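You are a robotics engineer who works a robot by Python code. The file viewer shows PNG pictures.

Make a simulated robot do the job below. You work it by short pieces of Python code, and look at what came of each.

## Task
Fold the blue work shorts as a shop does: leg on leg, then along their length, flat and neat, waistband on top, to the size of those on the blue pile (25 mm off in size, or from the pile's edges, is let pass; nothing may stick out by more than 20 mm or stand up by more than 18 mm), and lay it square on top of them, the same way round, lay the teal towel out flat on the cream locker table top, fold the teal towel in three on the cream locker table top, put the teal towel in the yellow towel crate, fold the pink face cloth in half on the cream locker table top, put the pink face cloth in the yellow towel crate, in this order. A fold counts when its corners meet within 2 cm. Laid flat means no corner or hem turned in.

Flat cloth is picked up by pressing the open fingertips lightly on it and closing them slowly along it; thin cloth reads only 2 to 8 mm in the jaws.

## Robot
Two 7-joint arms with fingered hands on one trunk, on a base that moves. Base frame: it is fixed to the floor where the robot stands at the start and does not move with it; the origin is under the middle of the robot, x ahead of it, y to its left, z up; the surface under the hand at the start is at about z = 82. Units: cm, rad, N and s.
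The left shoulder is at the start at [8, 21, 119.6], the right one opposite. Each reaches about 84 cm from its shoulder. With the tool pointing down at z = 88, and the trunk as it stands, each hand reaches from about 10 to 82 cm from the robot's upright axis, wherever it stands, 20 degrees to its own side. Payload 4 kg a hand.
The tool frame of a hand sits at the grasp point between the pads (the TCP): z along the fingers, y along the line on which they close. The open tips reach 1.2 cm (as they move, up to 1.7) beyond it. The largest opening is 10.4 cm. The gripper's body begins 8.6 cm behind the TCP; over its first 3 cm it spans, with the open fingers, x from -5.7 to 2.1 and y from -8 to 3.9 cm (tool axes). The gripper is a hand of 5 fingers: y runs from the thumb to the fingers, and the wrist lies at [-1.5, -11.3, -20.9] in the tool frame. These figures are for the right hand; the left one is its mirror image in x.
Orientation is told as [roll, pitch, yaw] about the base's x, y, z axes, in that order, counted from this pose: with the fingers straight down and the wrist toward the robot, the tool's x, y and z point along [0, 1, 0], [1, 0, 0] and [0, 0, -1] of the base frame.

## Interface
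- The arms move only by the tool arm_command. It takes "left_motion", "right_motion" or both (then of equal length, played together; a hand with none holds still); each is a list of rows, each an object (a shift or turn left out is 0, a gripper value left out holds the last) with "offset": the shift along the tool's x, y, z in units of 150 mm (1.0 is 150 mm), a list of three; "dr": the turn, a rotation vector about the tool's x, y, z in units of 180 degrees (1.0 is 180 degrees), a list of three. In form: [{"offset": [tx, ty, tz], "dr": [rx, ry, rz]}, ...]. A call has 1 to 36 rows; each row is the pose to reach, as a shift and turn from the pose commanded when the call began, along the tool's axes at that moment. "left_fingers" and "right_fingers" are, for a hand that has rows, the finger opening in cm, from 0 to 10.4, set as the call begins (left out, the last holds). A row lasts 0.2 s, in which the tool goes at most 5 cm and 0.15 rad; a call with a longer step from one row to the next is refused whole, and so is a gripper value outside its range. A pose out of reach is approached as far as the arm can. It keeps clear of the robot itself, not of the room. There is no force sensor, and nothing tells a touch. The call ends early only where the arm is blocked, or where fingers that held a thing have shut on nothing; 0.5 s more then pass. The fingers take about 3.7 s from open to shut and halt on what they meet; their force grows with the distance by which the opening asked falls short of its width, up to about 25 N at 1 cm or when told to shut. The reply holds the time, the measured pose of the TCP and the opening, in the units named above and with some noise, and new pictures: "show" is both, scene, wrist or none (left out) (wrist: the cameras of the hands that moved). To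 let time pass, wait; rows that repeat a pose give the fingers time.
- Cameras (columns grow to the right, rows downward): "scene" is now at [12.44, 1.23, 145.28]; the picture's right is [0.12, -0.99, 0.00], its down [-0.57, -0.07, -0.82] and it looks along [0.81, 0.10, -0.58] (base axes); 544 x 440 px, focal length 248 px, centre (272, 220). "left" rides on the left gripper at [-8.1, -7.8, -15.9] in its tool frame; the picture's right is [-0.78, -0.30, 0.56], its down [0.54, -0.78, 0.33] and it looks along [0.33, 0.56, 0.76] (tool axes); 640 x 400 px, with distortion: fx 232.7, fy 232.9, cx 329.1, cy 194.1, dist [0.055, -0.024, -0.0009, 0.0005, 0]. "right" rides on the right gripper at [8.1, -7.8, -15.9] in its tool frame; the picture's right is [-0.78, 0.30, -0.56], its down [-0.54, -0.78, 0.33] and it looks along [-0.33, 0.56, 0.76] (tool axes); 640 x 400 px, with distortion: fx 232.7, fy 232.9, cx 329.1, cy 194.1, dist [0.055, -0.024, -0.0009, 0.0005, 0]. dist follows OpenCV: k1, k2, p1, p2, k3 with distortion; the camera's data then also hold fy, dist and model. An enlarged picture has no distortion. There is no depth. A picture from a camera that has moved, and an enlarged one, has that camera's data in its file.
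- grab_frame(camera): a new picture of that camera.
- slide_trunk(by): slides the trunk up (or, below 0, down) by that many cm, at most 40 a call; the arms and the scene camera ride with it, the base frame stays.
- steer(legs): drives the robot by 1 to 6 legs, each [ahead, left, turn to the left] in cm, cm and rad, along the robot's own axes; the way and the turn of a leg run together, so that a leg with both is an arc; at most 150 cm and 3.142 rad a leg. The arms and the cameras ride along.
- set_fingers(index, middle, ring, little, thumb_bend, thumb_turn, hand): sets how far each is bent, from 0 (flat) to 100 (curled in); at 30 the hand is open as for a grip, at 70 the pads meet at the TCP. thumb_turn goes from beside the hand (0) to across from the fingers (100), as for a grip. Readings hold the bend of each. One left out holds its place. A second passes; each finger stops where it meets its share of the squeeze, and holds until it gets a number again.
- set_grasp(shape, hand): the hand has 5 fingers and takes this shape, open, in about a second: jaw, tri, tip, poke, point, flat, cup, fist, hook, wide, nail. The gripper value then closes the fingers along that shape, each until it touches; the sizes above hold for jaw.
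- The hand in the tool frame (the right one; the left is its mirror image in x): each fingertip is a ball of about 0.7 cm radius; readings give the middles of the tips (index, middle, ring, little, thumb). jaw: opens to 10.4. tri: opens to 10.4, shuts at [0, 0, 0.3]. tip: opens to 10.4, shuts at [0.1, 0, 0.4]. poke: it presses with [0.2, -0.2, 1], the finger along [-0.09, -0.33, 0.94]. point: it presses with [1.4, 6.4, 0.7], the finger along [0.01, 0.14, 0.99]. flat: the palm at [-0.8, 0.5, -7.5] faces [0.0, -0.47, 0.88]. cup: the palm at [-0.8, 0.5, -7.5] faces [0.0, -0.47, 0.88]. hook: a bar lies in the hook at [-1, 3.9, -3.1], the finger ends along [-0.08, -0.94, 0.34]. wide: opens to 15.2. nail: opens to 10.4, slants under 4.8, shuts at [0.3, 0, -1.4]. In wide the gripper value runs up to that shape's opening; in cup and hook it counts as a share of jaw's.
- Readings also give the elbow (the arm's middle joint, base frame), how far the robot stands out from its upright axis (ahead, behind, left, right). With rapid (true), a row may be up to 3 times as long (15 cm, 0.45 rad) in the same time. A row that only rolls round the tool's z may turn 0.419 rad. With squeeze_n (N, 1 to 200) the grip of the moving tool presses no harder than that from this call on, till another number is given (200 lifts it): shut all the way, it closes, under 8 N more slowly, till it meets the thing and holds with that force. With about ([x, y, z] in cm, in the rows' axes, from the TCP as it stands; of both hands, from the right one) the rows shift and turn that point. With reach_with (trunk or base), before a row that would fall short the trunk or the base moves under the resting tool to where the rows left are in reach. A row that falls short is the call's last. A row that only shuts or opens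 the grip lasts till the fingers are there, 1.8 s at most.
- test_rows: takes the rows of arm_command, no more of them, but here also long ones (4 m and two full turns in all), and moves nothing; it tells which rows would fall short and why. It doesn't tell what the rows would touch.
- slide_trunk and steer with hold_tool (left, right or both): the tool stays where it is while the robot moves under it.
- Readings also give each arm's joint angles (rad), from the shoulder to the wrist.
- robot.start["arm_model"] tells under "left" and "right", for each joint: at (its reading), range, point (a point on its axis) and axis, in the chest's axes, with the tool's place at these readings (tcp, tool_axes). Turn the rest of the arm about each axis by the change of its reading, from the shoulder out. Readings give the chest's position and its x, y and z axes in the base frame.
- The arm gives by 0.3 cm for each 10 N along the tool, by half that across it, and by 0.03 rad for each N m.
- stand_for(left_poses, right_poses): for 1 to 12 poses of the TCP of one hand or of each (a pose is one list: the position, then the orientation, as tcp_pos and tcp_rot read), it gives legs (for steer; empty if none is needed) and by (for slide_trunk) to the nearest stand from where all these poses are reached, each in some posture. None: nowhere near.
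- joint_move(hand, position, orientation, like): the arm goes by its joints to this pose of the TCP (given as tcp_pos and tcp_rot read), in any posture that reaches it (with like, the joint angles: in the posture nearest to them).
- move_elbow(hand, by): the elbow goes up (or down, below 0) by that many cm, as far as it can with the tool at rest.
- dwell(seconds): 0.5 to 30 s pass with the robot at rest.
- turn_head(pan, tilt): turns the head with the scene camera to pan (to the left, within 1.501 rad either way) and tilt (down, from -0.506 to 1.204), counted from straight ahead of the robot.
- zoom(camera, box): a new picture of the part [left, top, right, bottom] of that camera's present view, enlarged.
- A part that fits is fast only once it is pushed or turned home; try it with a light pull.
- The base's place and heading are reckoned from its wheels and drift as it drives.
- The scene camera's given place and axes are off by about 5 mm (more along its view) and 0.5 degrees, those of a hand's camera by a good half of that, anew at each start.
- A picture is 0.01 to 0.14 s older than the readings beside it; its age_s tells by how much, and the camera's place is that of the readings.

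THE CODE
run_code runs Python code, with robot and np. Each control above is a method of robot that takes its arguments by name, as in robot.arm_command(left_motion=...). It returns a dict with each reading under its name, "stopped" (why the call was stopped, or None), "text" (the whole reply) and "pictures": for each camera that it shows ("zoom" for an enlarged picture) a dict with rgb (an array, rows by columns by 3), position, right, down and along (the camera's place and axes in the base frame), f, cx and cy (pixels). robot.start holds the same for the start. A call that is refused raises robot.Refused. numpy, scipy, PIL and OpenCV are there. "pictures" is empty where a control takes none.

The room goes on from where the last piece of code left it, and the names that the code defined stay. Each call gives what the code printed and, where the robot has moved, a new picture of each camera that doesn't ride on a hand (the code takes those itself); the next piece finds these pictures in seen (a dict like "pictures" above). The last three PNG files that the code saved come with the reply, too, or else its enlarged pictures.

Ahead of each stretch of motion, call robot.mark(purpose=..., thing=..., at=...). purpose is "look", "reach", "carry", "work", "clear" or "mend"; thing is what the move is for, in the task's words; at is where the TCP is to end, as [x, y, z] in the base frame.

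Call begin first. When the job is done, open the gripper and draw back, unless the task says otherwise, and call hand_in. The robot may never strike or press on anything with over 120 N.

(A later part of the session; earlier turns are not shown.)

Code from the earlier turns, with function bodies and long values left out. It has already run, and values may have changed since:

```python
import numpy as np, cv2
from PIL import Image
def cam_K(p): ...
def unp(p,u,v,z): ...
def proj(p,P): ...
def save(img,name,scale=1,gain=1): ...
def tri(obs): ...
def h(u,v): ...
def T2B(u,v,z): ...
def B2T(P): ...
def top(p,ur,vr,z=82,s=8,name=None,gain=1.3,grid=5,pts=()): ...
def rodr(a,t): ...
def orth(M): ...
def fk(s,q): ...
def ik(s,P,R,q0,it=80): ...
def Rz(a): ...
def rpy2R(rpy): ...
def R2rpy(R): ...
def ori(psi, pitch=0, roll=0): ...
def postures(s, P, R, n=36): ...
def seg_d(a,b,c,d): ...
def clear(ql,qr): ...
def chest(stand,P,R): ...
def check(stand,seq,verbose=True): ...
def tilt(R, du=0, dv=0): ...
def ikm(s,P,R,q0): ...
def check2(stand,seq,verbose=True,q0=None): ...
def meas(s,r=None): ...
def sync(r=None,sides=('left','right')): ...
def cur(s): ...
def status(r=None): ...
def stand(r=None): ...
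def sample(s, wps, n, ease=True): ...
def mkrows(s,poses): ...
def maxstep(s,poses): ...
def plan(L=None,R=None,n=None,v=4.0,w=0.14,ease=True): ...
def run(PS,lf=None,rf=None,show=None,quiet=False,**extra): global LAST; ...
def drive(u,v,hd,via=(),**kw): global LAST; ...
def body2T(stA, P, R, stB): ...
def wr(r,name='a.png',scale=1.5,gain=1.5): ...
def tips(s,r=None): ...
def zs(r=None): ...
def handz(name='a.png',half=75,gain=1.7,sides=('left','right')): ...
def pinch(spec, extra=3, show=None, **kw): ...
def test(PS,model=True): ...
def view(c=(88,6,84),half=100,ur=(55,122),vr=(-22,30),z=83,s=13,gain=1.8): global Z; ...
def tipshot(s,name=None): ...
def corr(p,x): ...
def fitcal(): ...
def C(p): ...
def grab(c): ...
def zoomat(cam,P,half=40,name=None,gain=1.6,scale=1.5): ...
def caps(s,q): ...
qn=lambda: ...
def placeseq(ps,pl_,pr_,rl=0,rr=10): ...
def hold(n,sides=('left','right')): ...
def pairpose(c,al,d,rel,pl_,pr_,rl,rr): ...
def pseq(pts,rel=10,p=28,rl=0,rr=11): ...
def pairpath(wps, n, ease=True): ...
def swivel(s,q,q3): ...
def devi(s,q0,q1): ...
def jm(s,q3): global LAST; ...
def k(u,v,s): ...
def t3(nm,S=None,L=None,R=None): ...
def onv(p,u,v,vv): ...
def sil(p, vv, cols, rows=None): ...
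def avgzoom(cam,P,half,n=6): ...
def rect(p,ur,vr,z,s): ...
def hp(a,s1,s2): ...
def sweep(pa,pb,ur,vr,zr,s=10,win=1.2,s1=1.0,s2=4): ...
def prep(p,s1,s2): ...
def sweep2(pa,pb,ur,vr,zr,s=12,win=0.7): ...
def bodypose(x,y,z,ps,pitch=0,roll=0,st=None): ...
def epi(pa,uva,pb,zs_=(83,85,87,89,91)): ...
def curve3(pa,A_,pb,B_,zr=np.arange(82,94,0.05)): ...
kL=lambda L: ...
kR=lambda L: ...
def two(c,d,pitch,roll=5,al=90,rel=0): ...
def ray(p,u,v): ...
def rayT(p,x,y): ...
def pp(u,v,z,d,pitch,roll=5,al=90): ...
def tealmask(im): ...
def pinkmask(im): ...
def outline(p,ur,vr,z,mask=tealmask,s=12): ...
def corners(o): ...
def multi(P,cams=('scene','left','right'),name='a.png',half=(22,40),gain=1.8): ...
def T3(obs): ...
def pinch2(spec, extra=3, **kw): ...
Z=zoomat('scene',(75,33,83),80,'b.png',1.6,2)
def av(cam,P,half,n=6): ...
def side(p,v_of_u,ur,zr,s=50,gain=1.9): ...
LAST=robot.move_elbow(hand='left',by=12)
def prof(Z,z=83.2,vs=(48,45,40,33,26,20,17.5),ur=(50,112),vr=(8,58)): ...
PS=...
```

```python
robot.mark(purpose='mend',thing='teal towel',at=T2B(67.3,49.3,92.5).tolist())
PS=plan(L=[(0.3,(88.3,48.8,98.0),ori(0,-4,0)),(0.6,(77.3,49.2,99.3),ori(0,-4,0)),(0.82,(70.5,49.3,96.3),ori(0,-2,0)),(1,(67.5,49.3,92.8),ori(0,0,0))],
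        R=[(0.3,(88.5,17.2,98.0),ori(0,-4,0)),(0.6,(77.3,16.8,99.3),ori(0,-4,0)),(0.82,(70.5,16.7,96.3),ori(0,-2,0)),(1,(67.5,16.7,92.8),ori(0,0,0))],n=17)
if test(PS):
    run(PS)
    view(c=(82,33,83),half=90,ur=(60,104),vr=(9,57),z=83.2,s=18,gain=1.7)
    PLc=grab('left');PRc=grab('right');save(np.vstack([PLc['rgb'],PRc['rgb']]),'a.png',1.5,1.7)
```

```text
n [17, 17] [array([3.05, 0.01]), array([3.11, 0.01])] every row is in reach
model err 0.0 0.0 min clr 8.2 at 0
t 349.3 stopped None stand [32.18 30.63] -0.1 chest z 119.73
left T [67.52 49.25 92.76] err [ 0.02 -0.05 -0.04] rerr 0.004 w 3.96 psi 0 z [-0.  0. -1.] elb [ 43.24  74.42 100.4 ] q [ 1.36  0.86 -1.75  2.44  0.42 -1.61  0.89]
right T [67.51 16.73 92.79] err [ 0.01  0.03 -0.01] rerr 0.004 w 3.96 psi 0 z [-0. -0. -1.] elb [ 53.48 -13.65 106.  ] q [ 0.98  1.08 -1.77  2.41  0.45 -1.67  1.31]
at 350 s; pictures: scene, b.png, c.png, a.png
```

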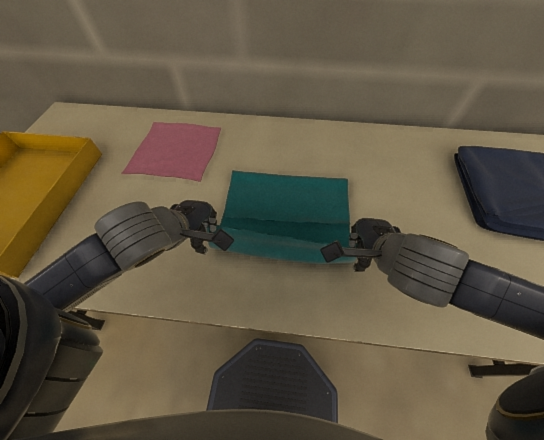

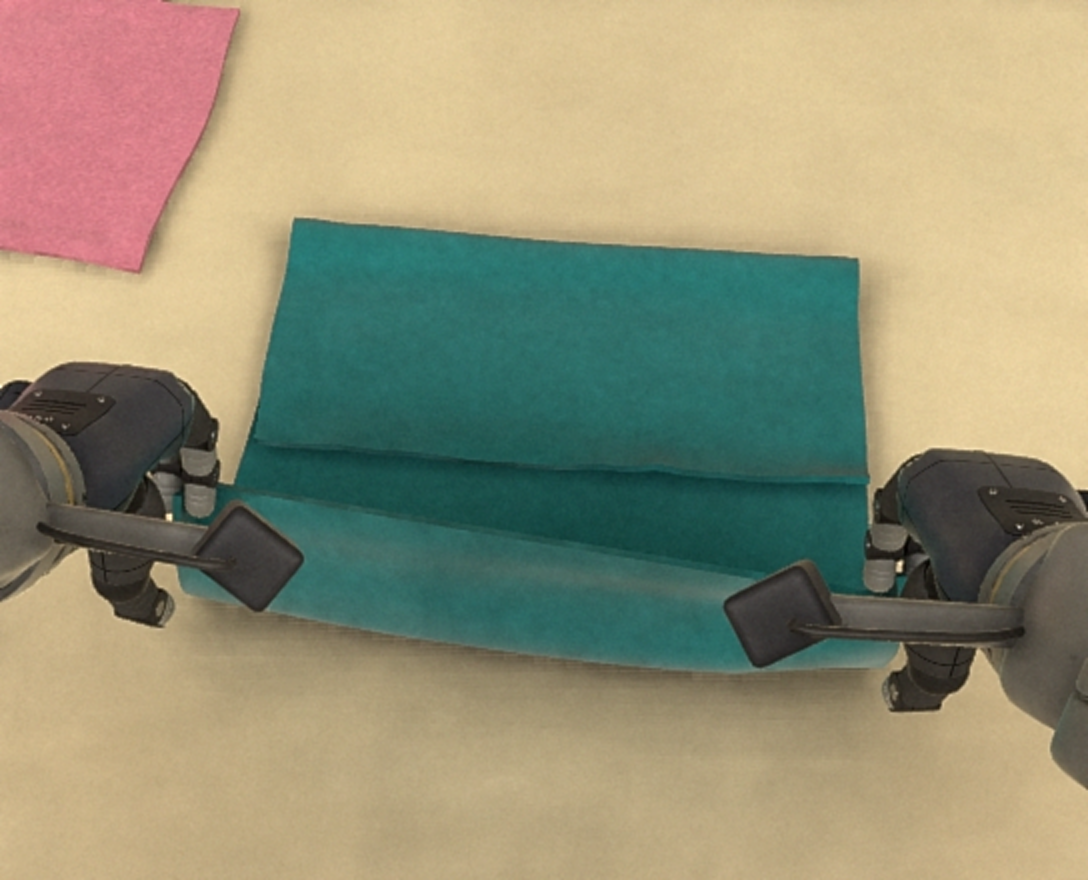

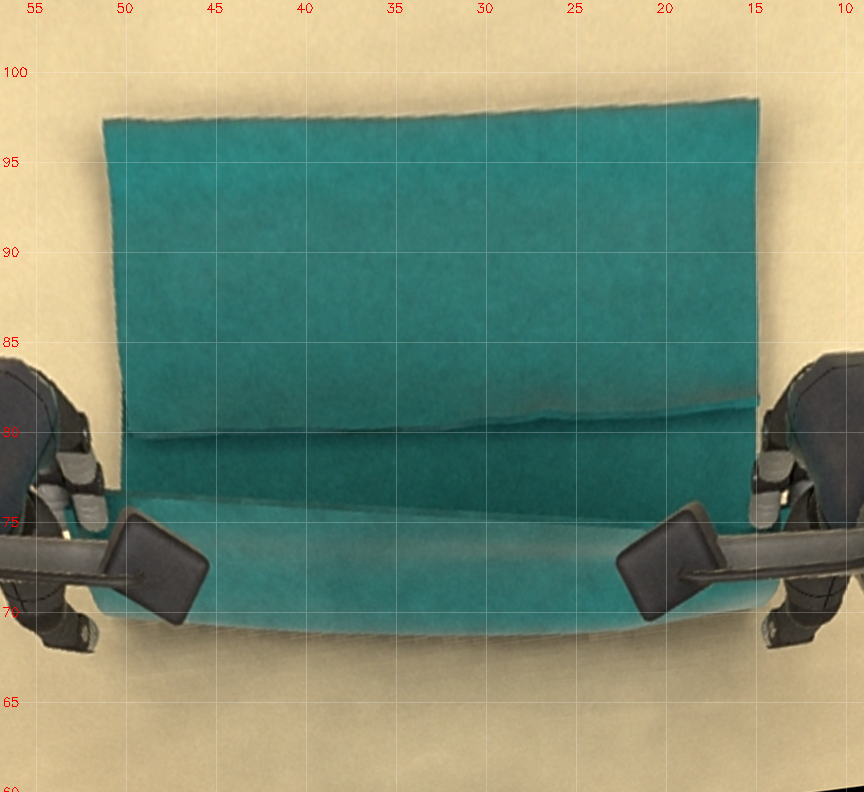

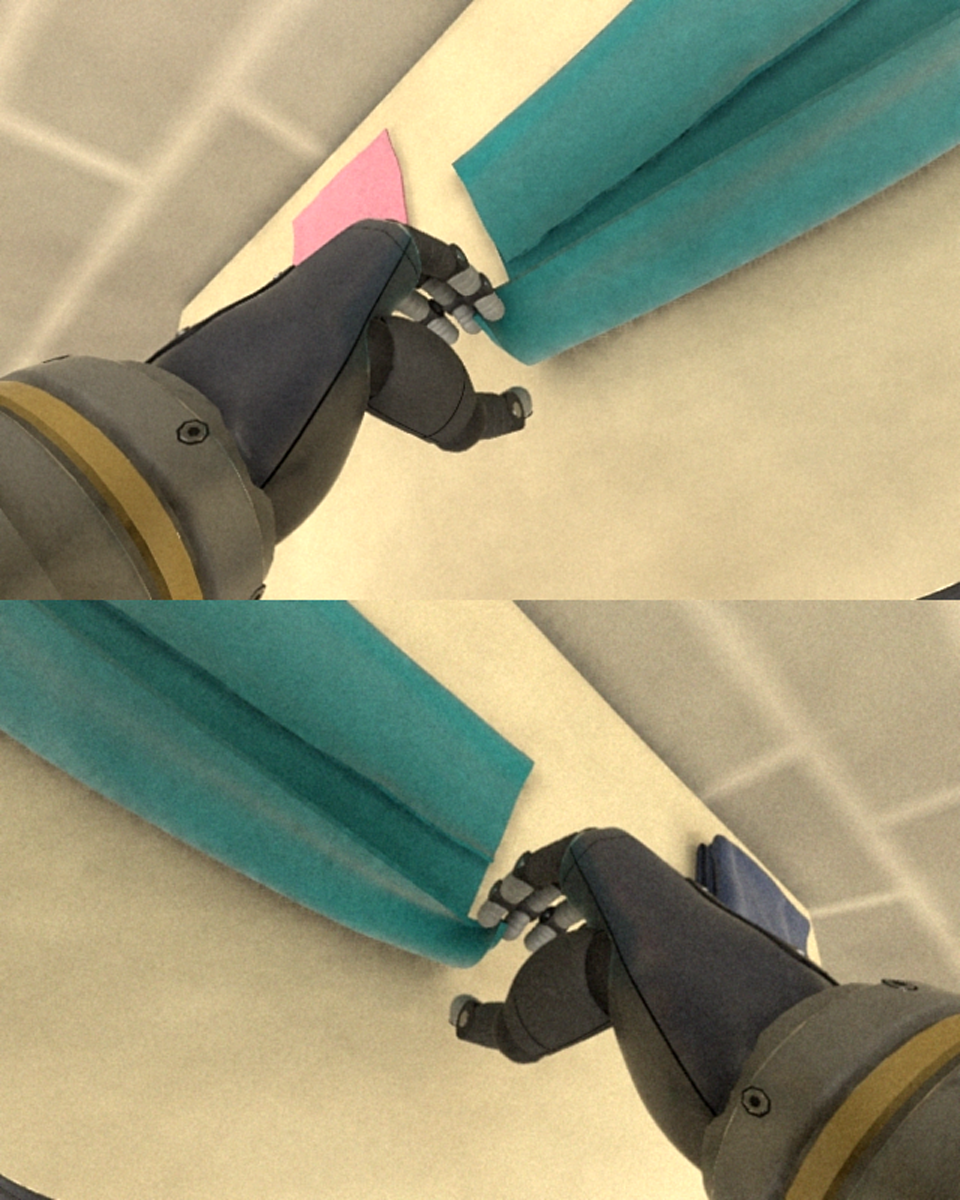

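```python
robot.mark(purpose='work',thing='teal towel',at=T2B(93.4,49.6,86.3).tolist())
PS=plan(L=[(0.35,(76.4,49.4,95.8),ori(0,-5,0)),(0.72,(85.8,49.5,90.7),ori(0,-11,0)),(1,(91.8,49.55,86.4),ori(0,-15,0))],
        R=[(0.35,(76.8,16.7,95.8),ori(0,-5,0)),(0.72,(86.6,16.7,90.7),ori(0,-11,0)),(1,(92.7,16.65,86.4),ori(0,-15,0))],n=14)
if test(PS):
    run(PS)
    view(c=(87,33,83),half=72,ur=(67,104),vr=(9,57),z=84,s=18,gain=1.7);prof(Z,z=84)
    handz(half=90);print(tips('left')[:2],tips('right')[:2])
```

```text
n [14, 14] [array([3.03, 0.03]), array([3.12, 0.03])] every row is in reach
model err 0.0 0.0 min clr 10.6 at 0
t 352.8 stopped None stand [32.18 30.63] -0.1 chest z 119.78
left T [91.81 49.56 86.4 ] err [ 0.01  0.01 -0.  ] rerr 0.005 w 3.98 psi 0 z [-0.26 -0.   -0.97] elb [ 61.1   67.51 105.  ] q [ 0.58  1.08 -1.23  1.23  0.79 -1.36  0.54]
right T [92.7  16.64 86.37] err [-0.   -0.01 -0.03] rerr 0.003 w 4.03 psi 0 z [-0.26  0.   -0.97] elb [ 64.18  -4.64 108.2 ] q [ 0.47  1.19 -1.37  1.17  0.9  -1.29  0.69]
48 77.54 96.46 18.92
45 77.62 96.54 18.92
40 77.46 96.54 19.08
33 77.29 96.62 19.33
26 77.38 97.04 19.67
20 77.54 97.29 19.75
17.5 77.54 97.38 19.83
[[94.27 48.95 85.37]
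 [94.28 50.66 85.34]] [[95.17 17.25 85.31]
 [95.23 15.51 85.26]]
at 353 s; pictures: scene, b.png, c.png, a.png
```

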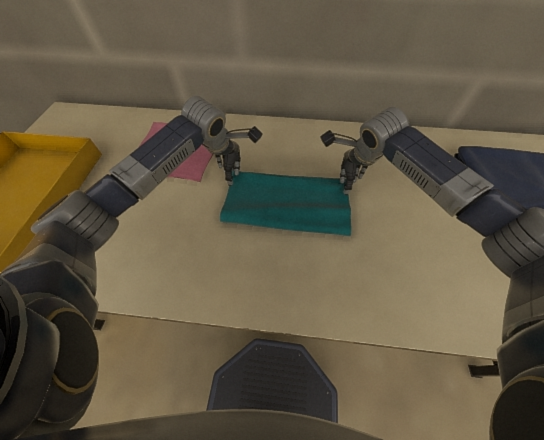

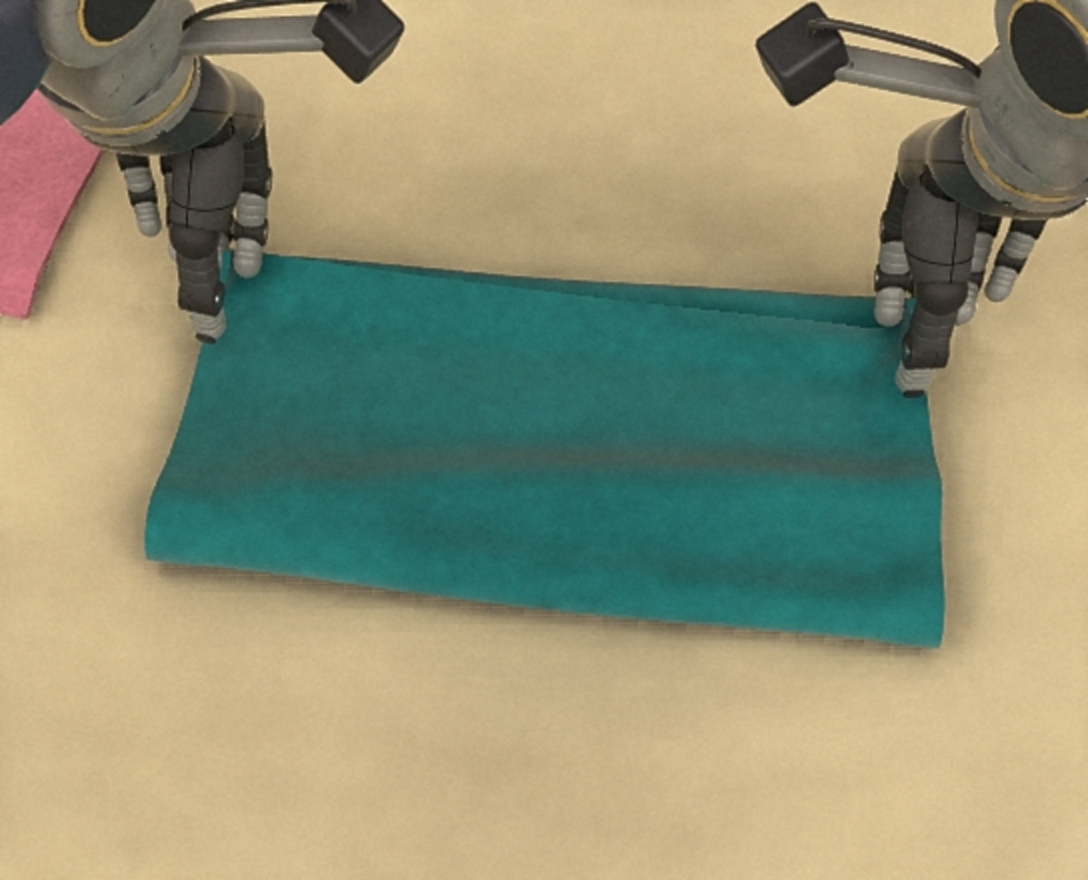

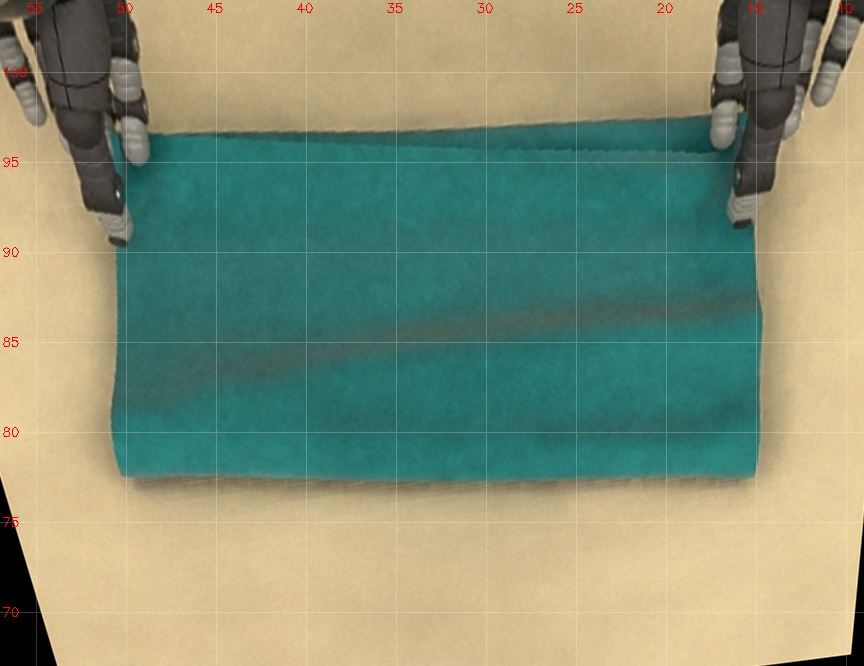

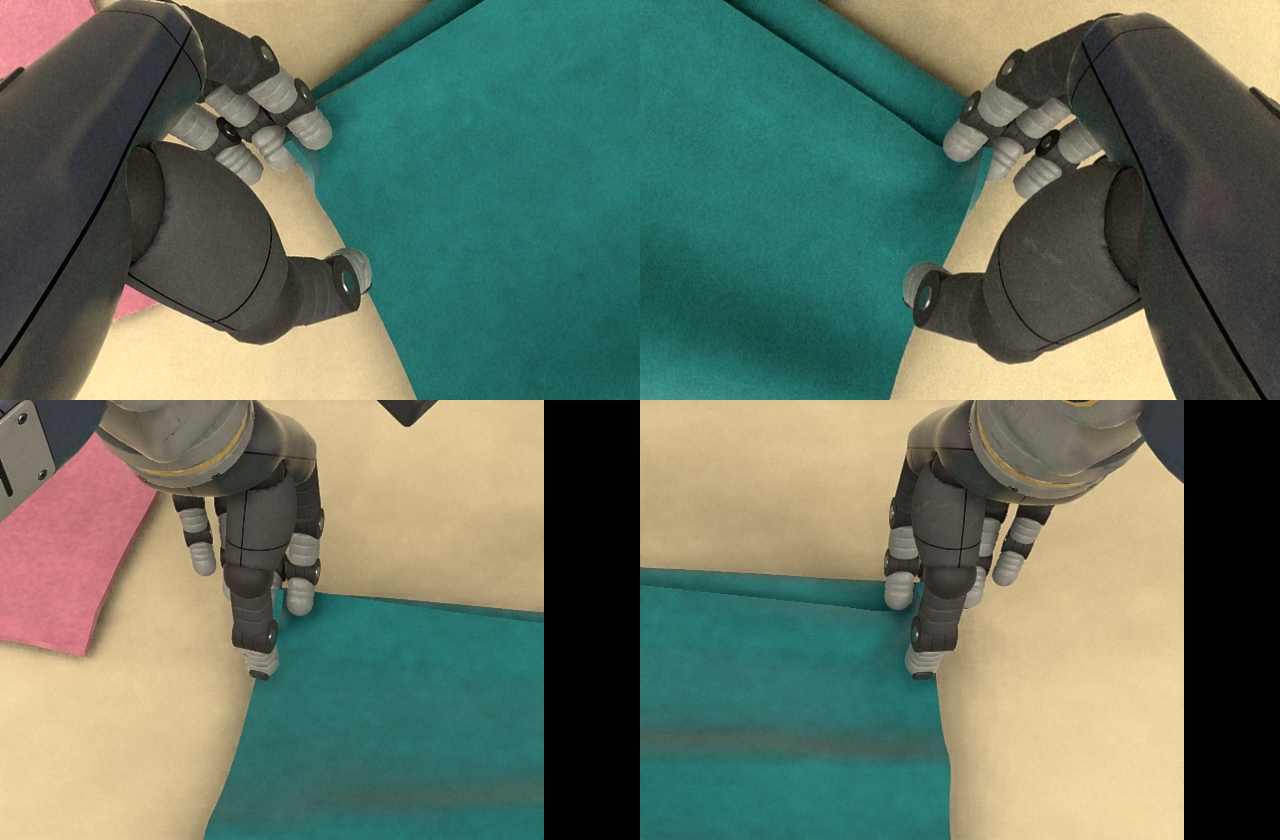

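```python
PS=plan(L=[(1,(92.5,49.7,86.3),ori(0,-15,0))],R=[(1,(94.9,16.7,86.3),ori(0,-15,0))],n=4)
run(PS)
view(c=(87,33,83),half=72,ur=(67,104),vr=(9,57),z=84,s=18,gain=1.7);prof(Z,z=84)
handz(half=70);print(tips('left')[:2],tips('right')[:2],LAST['left_bend'],LAST['right_bend'])
```

```text
t 354.3 stopped None stand [32.18 30.63] -0.1 chest z 119.86
left T [92.51 49.7  86.27] err [ 0.01  0.   -0.03] rerr 0.005 w 3.98 psi 0 z [-0.26 -0.   -0.97] elb [ 61.57  67.36 105.5 ] q [ 0.57  1.09 -1.24  1.2   0.81 -1.33  0.53]
right T [94.92 16.73 86.29] err [ 0.02  0.03 -0.01] rerr 0.002 w 3.98 psi 0 z [-0.26  0.   -0.97] elb [ 65.29  -3.29 109.1 ] q [ 0.41  1.22 -1.36  1.04  0.94 -1.24  0.64]
48 78.38 97.12 18.75
45 78.46 97.12 18.67
40 78.38 97.04 18.67
33 78.29 97.04 18.75
26 78.29 97.21 18.92
20 78.79 97.54 18.75
17.5 78.96 97.71 18.75
[[94.97 49.1  85.25]
 [94.98 50.81 85.21]] [[97.39 17.34 85.24]
 [97.45 15.6  85.18]] [54.0, 54.0, 55.0, 55.0, 55.0, 100.0] [55.0, 54.0, 55.0, 55.0, 55.0, 100.0]
at 354 s; pictures: scene, b.png, c.png, a.png
```

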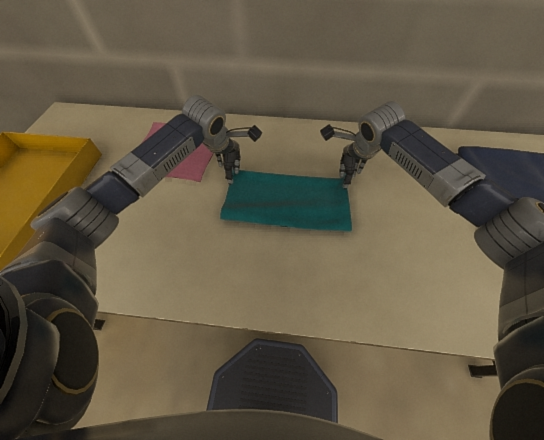

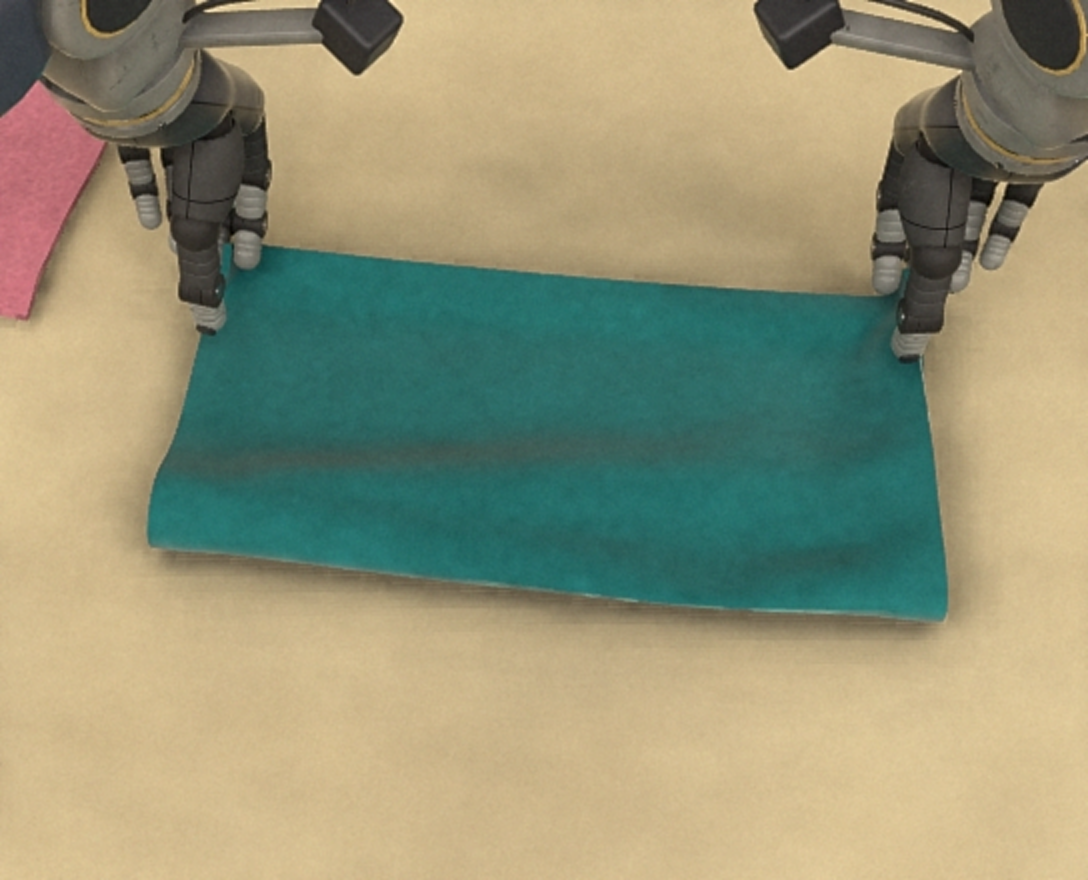

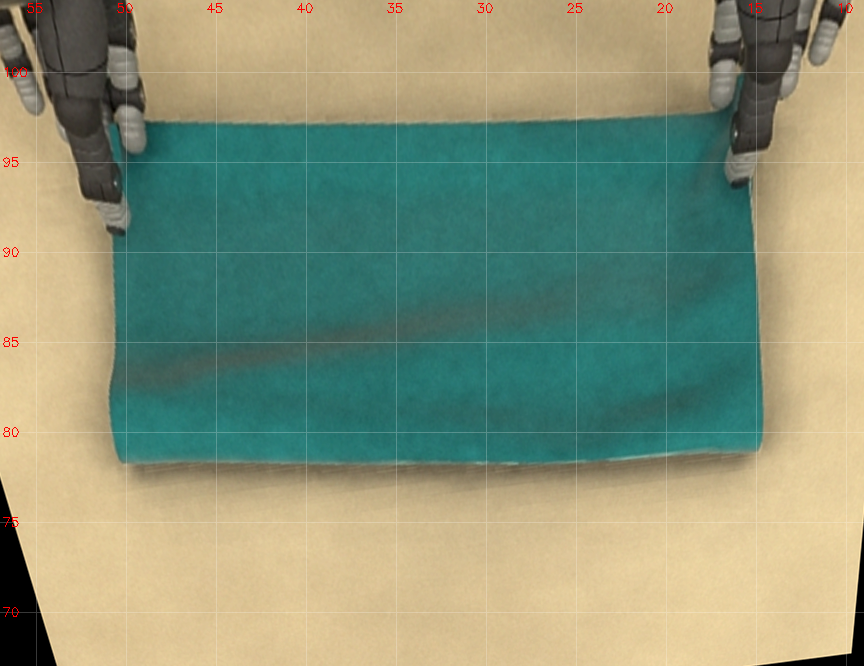

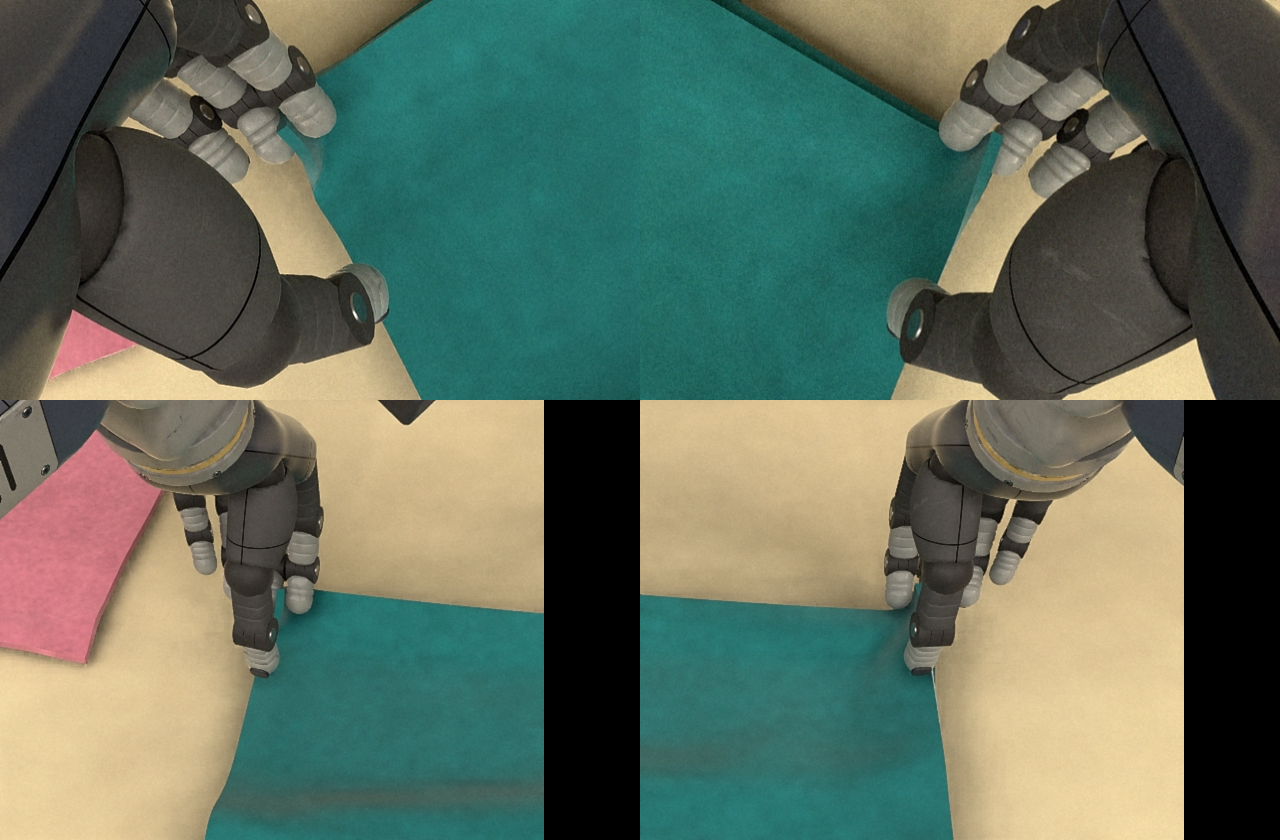

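```python
robot.mark(purpose='clear',thing='teal towel',at=T2B(95,49,93).tolist())
LAST=robot.set_fingers(middle=33,hand='left');LAST=robot.set_fingers(middle=33,hand='right')
print(tips('left')[:3],tips('right')[:3],LAST['left_bend'],LAST['right_bend'])
handz(half=70)
```

```text
[[95.03 49.08 85.15]
 [97.73 50.89 84.43]
 [95.16 52.44 85.53]] [[ 97.65  17.3   85.34]
 [100.18  15.65  84.49]
 [ 97.45  13.96  85.61]] [54.0, 33.0, 55.0, 55.0, 53.0, 100.0] [54.0, 33.0, 55.0, 55.0, 54.0, 100.0]
at 356 s; pictures: scene, a.png
```

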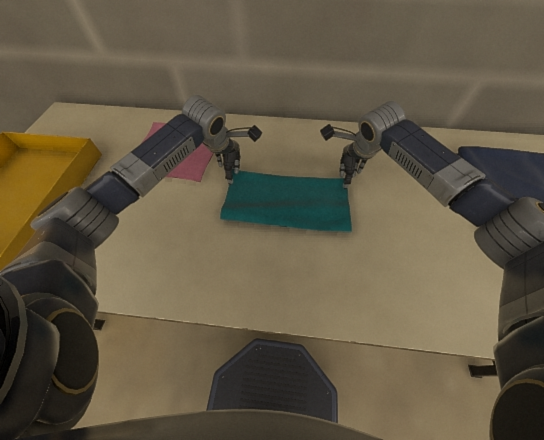

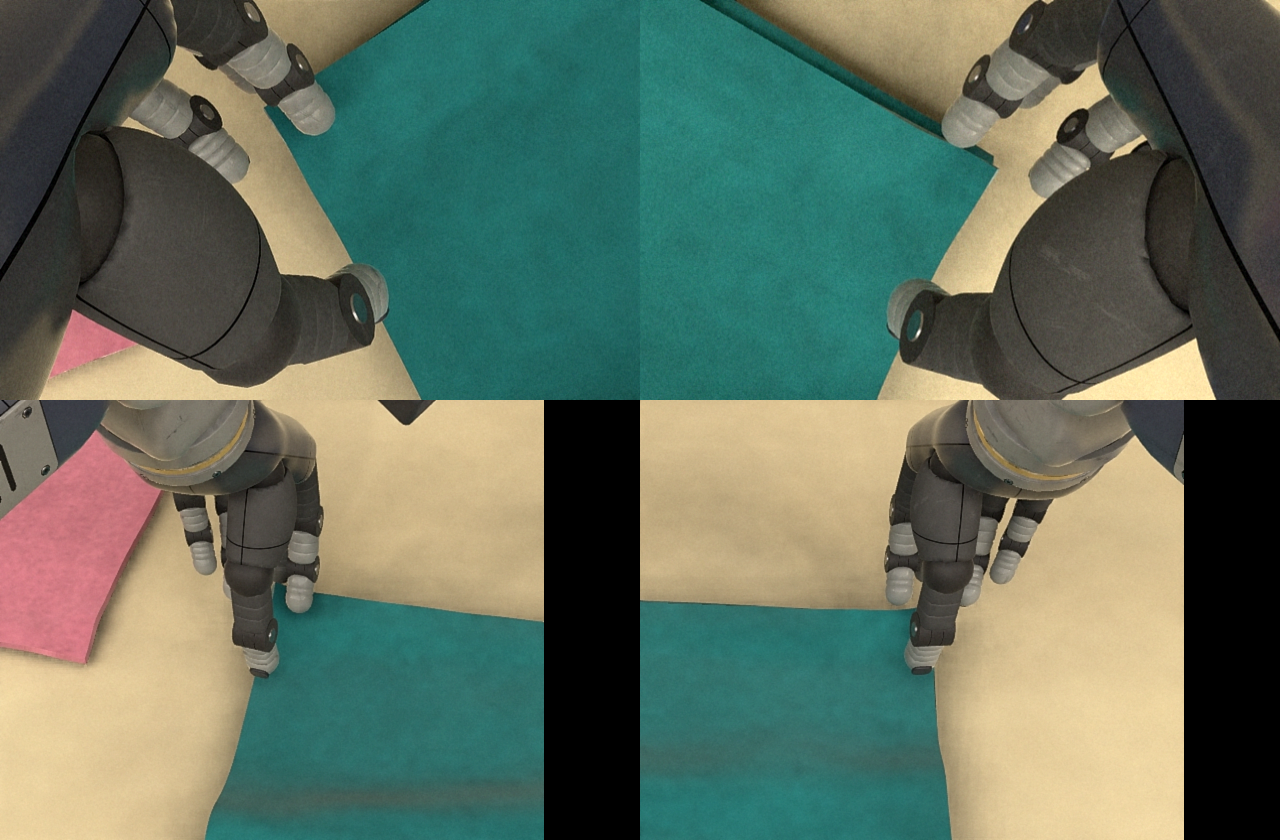

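```python
PS=plan(L=[(0.3,(93.0,50.5,90.5),ori(-6,-8,0)),(0.65,(94.5,55.5,91.5),ori(-30,12,0)),(1,(94,58.5,89.5),ori(-54,27,0))],
        R=[(0.3,(95.2,16,90.5),ori(6,-8,0)),(0.65,(95.5,10.5,91.5),ori(30,12,0)),(1,(95,7.5,89.5),ori(54,27,0))],n=14,w=0.15)
if test(PS):
    run(PS)
    ZL=zoomat('left',(86,50.5,84),100);ZR=zoomat('right',(87,15.3,84),100)
    a=side(ZL,lambda U:50.3+(U-79)*0.03,(76,99),(81,87.5));b=side(ZR,lambda U:15.4+0*U,(77,100),(81,87.5))
    Image.fromarray(np.vstack([a,b])).save('a.png')
    view(c=(87,33,83),half=72,ur=(67,104),vr=(9,57),z=84,s=18,gain=1.7);prof(Z,z=84)
```

```text
n [14, 14] [array([1.76, 0.15]), array([1.86, 0.15])] every row is in reach
model err 0.0 0.0 min clr 11.3 at 0
Traceback (most recent call last):
  File "code149", line 4, in <module>
    run(PS)
    ~~~^^^^
  File "code9", line 66, in run
    r=robot.arm_command(**kw,**extra);LAST=r
Refused: row 7 steps farther than a row can; nothing moved
at 356 s; pictures: scene
```

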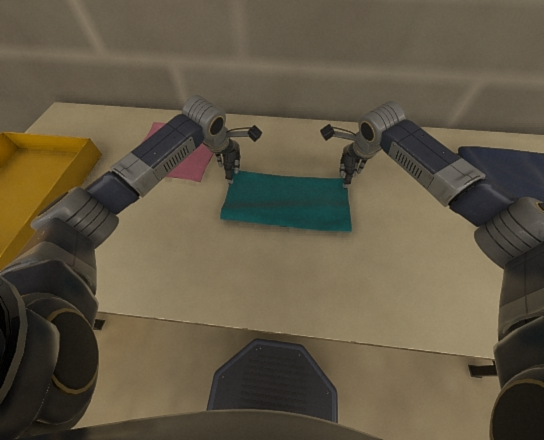

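```python
PS=plan(L=[(0.3,(93.0,50.5,90.5),ori(-6,-8,0)),(0.65,(94.5,55.5,91.5),ori(-30,12,0)),(1,(94,58.5,89.5),ori(-54,27,0))],
        R=[(0.3,(95.2,16,90.5),ori(6,-8,0)),(0.65,(95.5,10.5,91.5),ori(30,12,0)),(1,(95,7.5,89.5),ori(54,27,0))],n=16)
if test(PS):
    run(PS)
    ZL=zoomat('left',(86,50.5,84),100);ZR=zoomat('right',(87,15.3,84),100)
    a=side(ZL,lambda U:50.3+(U-79)*0.03,(76,99),(81,87.5));b=side(ZR,lambda U:15.4+0*U,(77,100),(81,87.5))
    Image.fromarray(np.vstack([a,b])).save('a.png')
    view(c=(87,33,83),half=72,ur=(67,104),vr=(9,57),z=84,s=18,gain=1.7);prof(Z,z=84)
```

```text
n [16, 16] [array([1.56, 0.13]), array([1.65, 0.13])] every row is in reach
model err 0.0 0.0 min clr 11.3 at 0
t 360.0 stopped None stand [32.18 30.63] -0.1 chest z 119.78
left T [94.04 58.48 89.5 ] err [ 0.04 -0.02  0.  ] rerr 0.003 w 4.16 psi -54 z [ 0.27 -0.37 -0.89] elb [ 53.73  70.61 100.8 ] q [ 0.89  0.93 -0.92  0.93  1.76 -1.19 -1.35]
right T [95.02  7.53 89.54] err [0.02 0.03 0.04] rerr 0.006 w 4.12 psi 54 z [ 0.27  0.37 -0.89] elb [ 54.26  -9.87 101.6 ] q [ 0.87  0.95 -1.09  1.    1.84 -1.03 -1.28]
48 78.38 96.96 18.58
45 78.46 96.79 18.33
40 78.29 96.54 18.25
33 78.29 96.54 18.25
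26 78.21 96.96 18.75
20 78.54 97.38 18.83
17.5 78.79 97.71 18.92
at 360 s; pictures: scene, a.png, b.png, c.png
```

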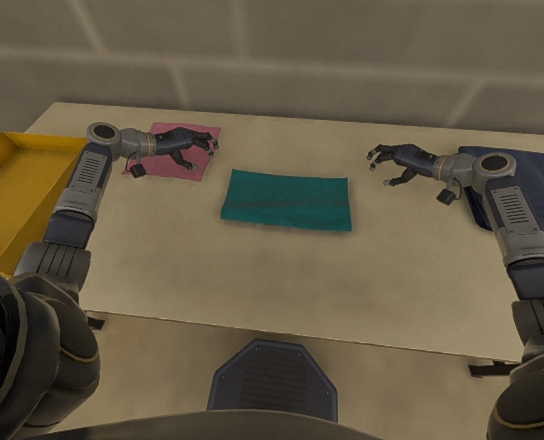

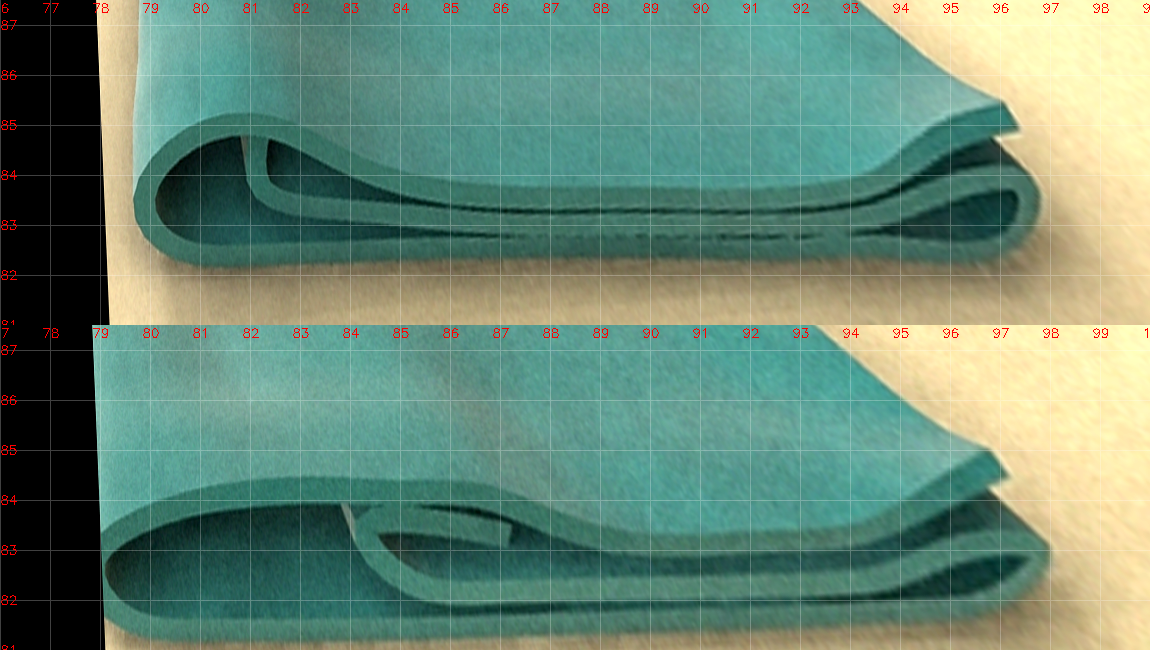

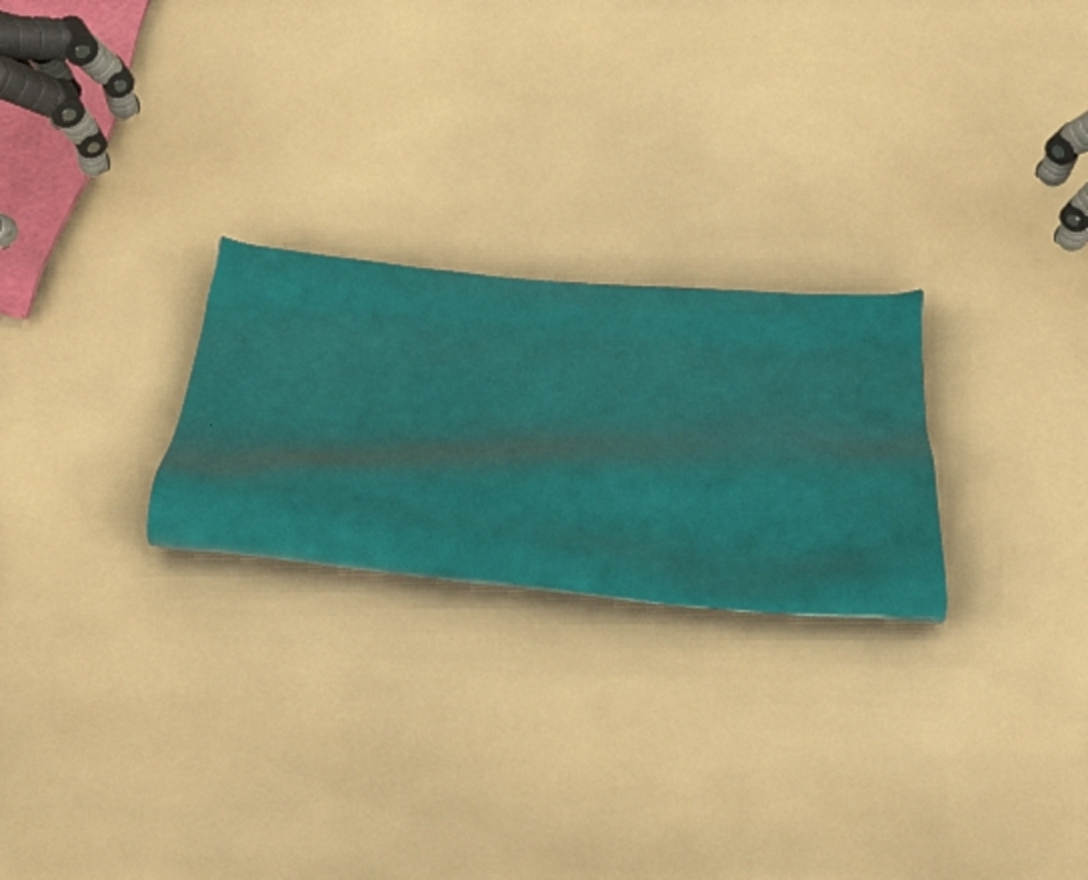

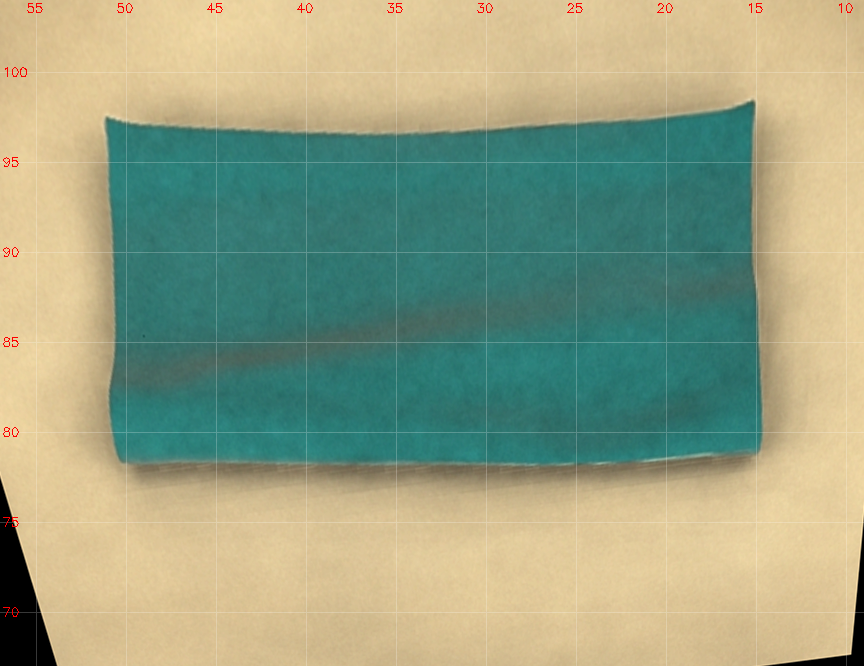

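```python
robot.mark(purpose='mend',thing='teal towel',at=T2B(95.6,49.4,85.2).tolist())
ZS=av('scene',(97,33,84),62,3)
PS=plan(L=[(0.5,(96,53.5,90.5),ori(-27,16,0)),(1,(97.5,49.4,89.0),ori(0,6,0))],R=[(0.5,(97,12.5,90.5),ori(27,16,0)),(1,(98.3,16.8,89.0),ori(0,6,0))],n=11)
if test(PS):
    run(PS,lf=3.4,rf=3.4)
    M1,i1=multi((96.3,48.5,84.5),('scene','left'),half=(16,45));M2,i2=multi((97,17.5,84.5),('scene','right'),half=(16,45))
    save(np.vstack([i1,i2]),'a.png',1,2.0)
```

```text
n [11, 11] [array([1.24, 0.13]), array([1.24, 0.13])] every row is in reach
model err 0.0 0.0 min clr 10.6 at 10
t 362.6 stopped None stand [32.18 30.63] -0.1 chest z 119.7
left T [97.57 49.41 89.03] err [0.07 0.01 0.03] rerr 0.0 w 3.47 psi 0 z [ 0.1   0.   -0.99] elb [ 59.24  67.06 102.2 ] q [ 0.61  0.98 -1.17  1.33  0.49 -1.1   0.59]
right T [98.33 16.84 89.04] err [0.03 0.04 0.04] rerr 0.001 w 3.33 psi 0 z [ 0.11  0.   -0.99] elb [ 62.47  -4.93 105.4 ] q [ 0.51  1.09 -1.32  1.28  0.52 -1.08  0.8 ]
at 363 s; pictures: scene, a.png
```

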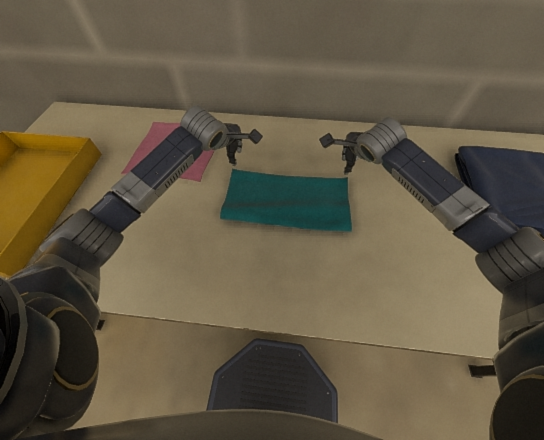

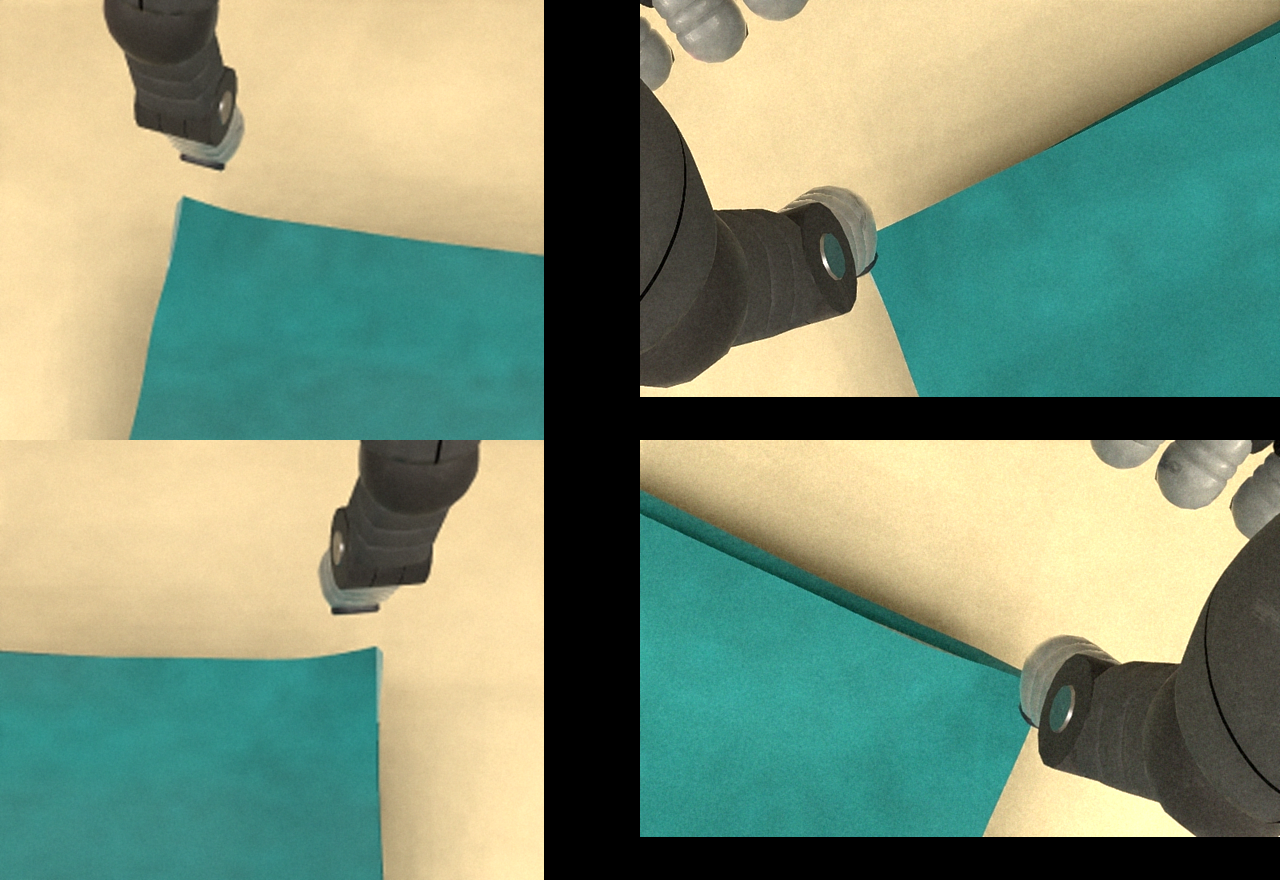

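```python
def hemz(ps,pxs,pw,pxw,vs):
    out=[]
    for v in vs:
        best=None
        for z in np.arange(83,87,0.02):
            a=np.array([B2T(unp(ps,*q,z)) for q in pxs]);b=np.array([B2T(unp(pw,*q,z)) for q in pxw])
            ia=np.argsort(a[:,1]);ib=np.argsort(b[:,1])
            ua=np.interp(v,a[ia,1],a[ia,0]);ub=np.interp(v,b[ib,1],b[ib,0])
            if best is None or abs(ua-ub)<best[0]: best=(abs(ua-ub),z,ua)
        out.append((v,round(best[2],2),round(best[1],2)))
    return out
print(hemz(M1['scene'],[(183,197),(215,208),(250,215),(330,226),(440,242),(540,255)],M1['left'],[(215,240),(240,229),(330,185),(415,147),(640,35)],(50,49.5,49,48,46,44)))
print(hemz(M2['scene'],[(377,207),(340,214),(300,219),(200,218),(5,211)],M2['right'],[(400,243),(380,236),(310,211),(245,185),(130,130),(0,70)],(16,16.5,17,18,20,22)))
print('corner L',T3([(M1['scene'],183,197),(ZL,*proj(ZL,T2B(96.05,50.81,85.45))[0])]))
print('corner R',T3([(M2['scene'],377,207),(ZR,*proj(ZR,T2B(96.8,15.4,85.0))[0])]))
for z in (83.2,83.6): print('apex R',[B2T(unp(M2['right'],*q,z)) for q in [(380,232),(300,191),(130,112)]])
```

```text
[(50, np.float64(96.58), np.float64(84.64)), (49.5, np.float64(96.6), np.float64(84.54)), (49, np.float64(96.61), np.float64(84.48)), (48, np.float64(96.59), np.float64(84.44)), (46, np.float64(96.45), np.float64(84.46)), (44, np.float64(96.45), np.float64(84.34))]
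[(16, np.float64(96.38), np.float64(85.94)), (16.5, np.float64(96.43), np.float64(85.66)), (17, np.float64(96.43), np.float64(85.5)), (18, np.float64(96.31), np.float64(85.46)), (20, np.float64(96.19), np.float64(85.36)), (22, np.float64(96.2), np.float64(85.18))]
corner L (array([96.25, 50.63, 85.26]), [[0.1, -0.5], [0.2, 0.0]])
corner R (array([97.04, 15.46, 85.08]), [[-2.3, 9.9], [3.8, -1.2]])
apex R [array([97.53, 15.42, 83.2 ]), array([97.51, 17.53, 83.2 ]), array([97.31, 21.53, 83.2 ])]
apex R [array([97.37, 15.6 , 83.6 ]), array([97.34, 17.67, 83.6 ]), array([97.15, 21.6 , 83.6 ])]
at 363 s; pictures: none, as the robot has not moved
```

```python
PS=plan(L=[(0.6,(95.7,49.5,86.6),ori(0,7,0)),(1,(95.5,49.5,85.03),ori(0,7,0))],R=[(0.6,(96.3,16.7,86.5),ori(0,7,0)),(1,(96.1,16.7,84.93),ori(0,7,0))],n=5)
run(PS,quiet=True);zs()
ia=np.hstack([zoomat(s,cur(s)[0],55)['rgb'] for s in('left','right')])
pinch2({'left':(-1.45,85.03,0,7,14),'right':(-1.45,84.93,0,7,14)});zs()
ib=np.hstack([zoomat(s,cur(s)[0],55)['rgb'] for s in('left','right')])
save(np.vstack([ia,ib]),'b.png',1,1.9)
PL,_=cur('left');PR,_=cur('right');print(PL,PR)
PS=plan(L=[(1,PL+[-2.2,0,6.0],ori(0,6,0))],R=[(1,PR+[-2.2,0,6.1],ori(0,6,0))],n=5)
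run(PS);handz(half=130)
```

```text
left cmd 85.03 dz 0.02 tip z [84.93 84.96 85.3  86.55 84.44] w 3.47 [57.0, 57.0, 57.0, 57.0, 56.0, 100.0]
right cmd 84.93 dz 0.01 tip z [84.83 84.84 85.19 86.47 84.37] w 3.33 [57.0, 57.0, 57.0, 57.0, 57.0, 100.0]
left cmd 85.03 dz 0.06 tip z [84.75 84.78 85.09 86.27 84.79] w 0.0 [70.0, 73.0, 72.0, 72.0, 72.0, 100.0]
right cmd 84.93 dz 0.05 tip z [84.66 84.74 84.99 86.17 85.07] w 0.0 [70.0, 72.0, 72.0, 72.0, 70.0, 100.0]
[94.05 49.5  85.03] [94.65 16.7  84.93]
t 368.3 stopped None stand [32.18 30.63] -0.1 chest z 119.78
left T [91.84 49.46 91.1 ] err [-0.01 -0.04  0.07] rerr 0.005 w 0.0 psi 0 z [ 0.1   0.   -0.99] elb [ 56.1  68.7 100.8] q [ 0.74  0.91 -1.21  1.61  0.44 -1.26  0.63]
right T [92.46 16.71 91.08] err [0.01 0.01 0.05] rerr 0.0 w 0.0 psi 0 z [ 0.1   0.   -0.99] elb [ 59.8   -7.26 104.3 ] q [ 0.64  1.04 -1.35  1.57  0.48 -1.24  0.86]
at 368 s; pictures: scene, b.png, a.png
```

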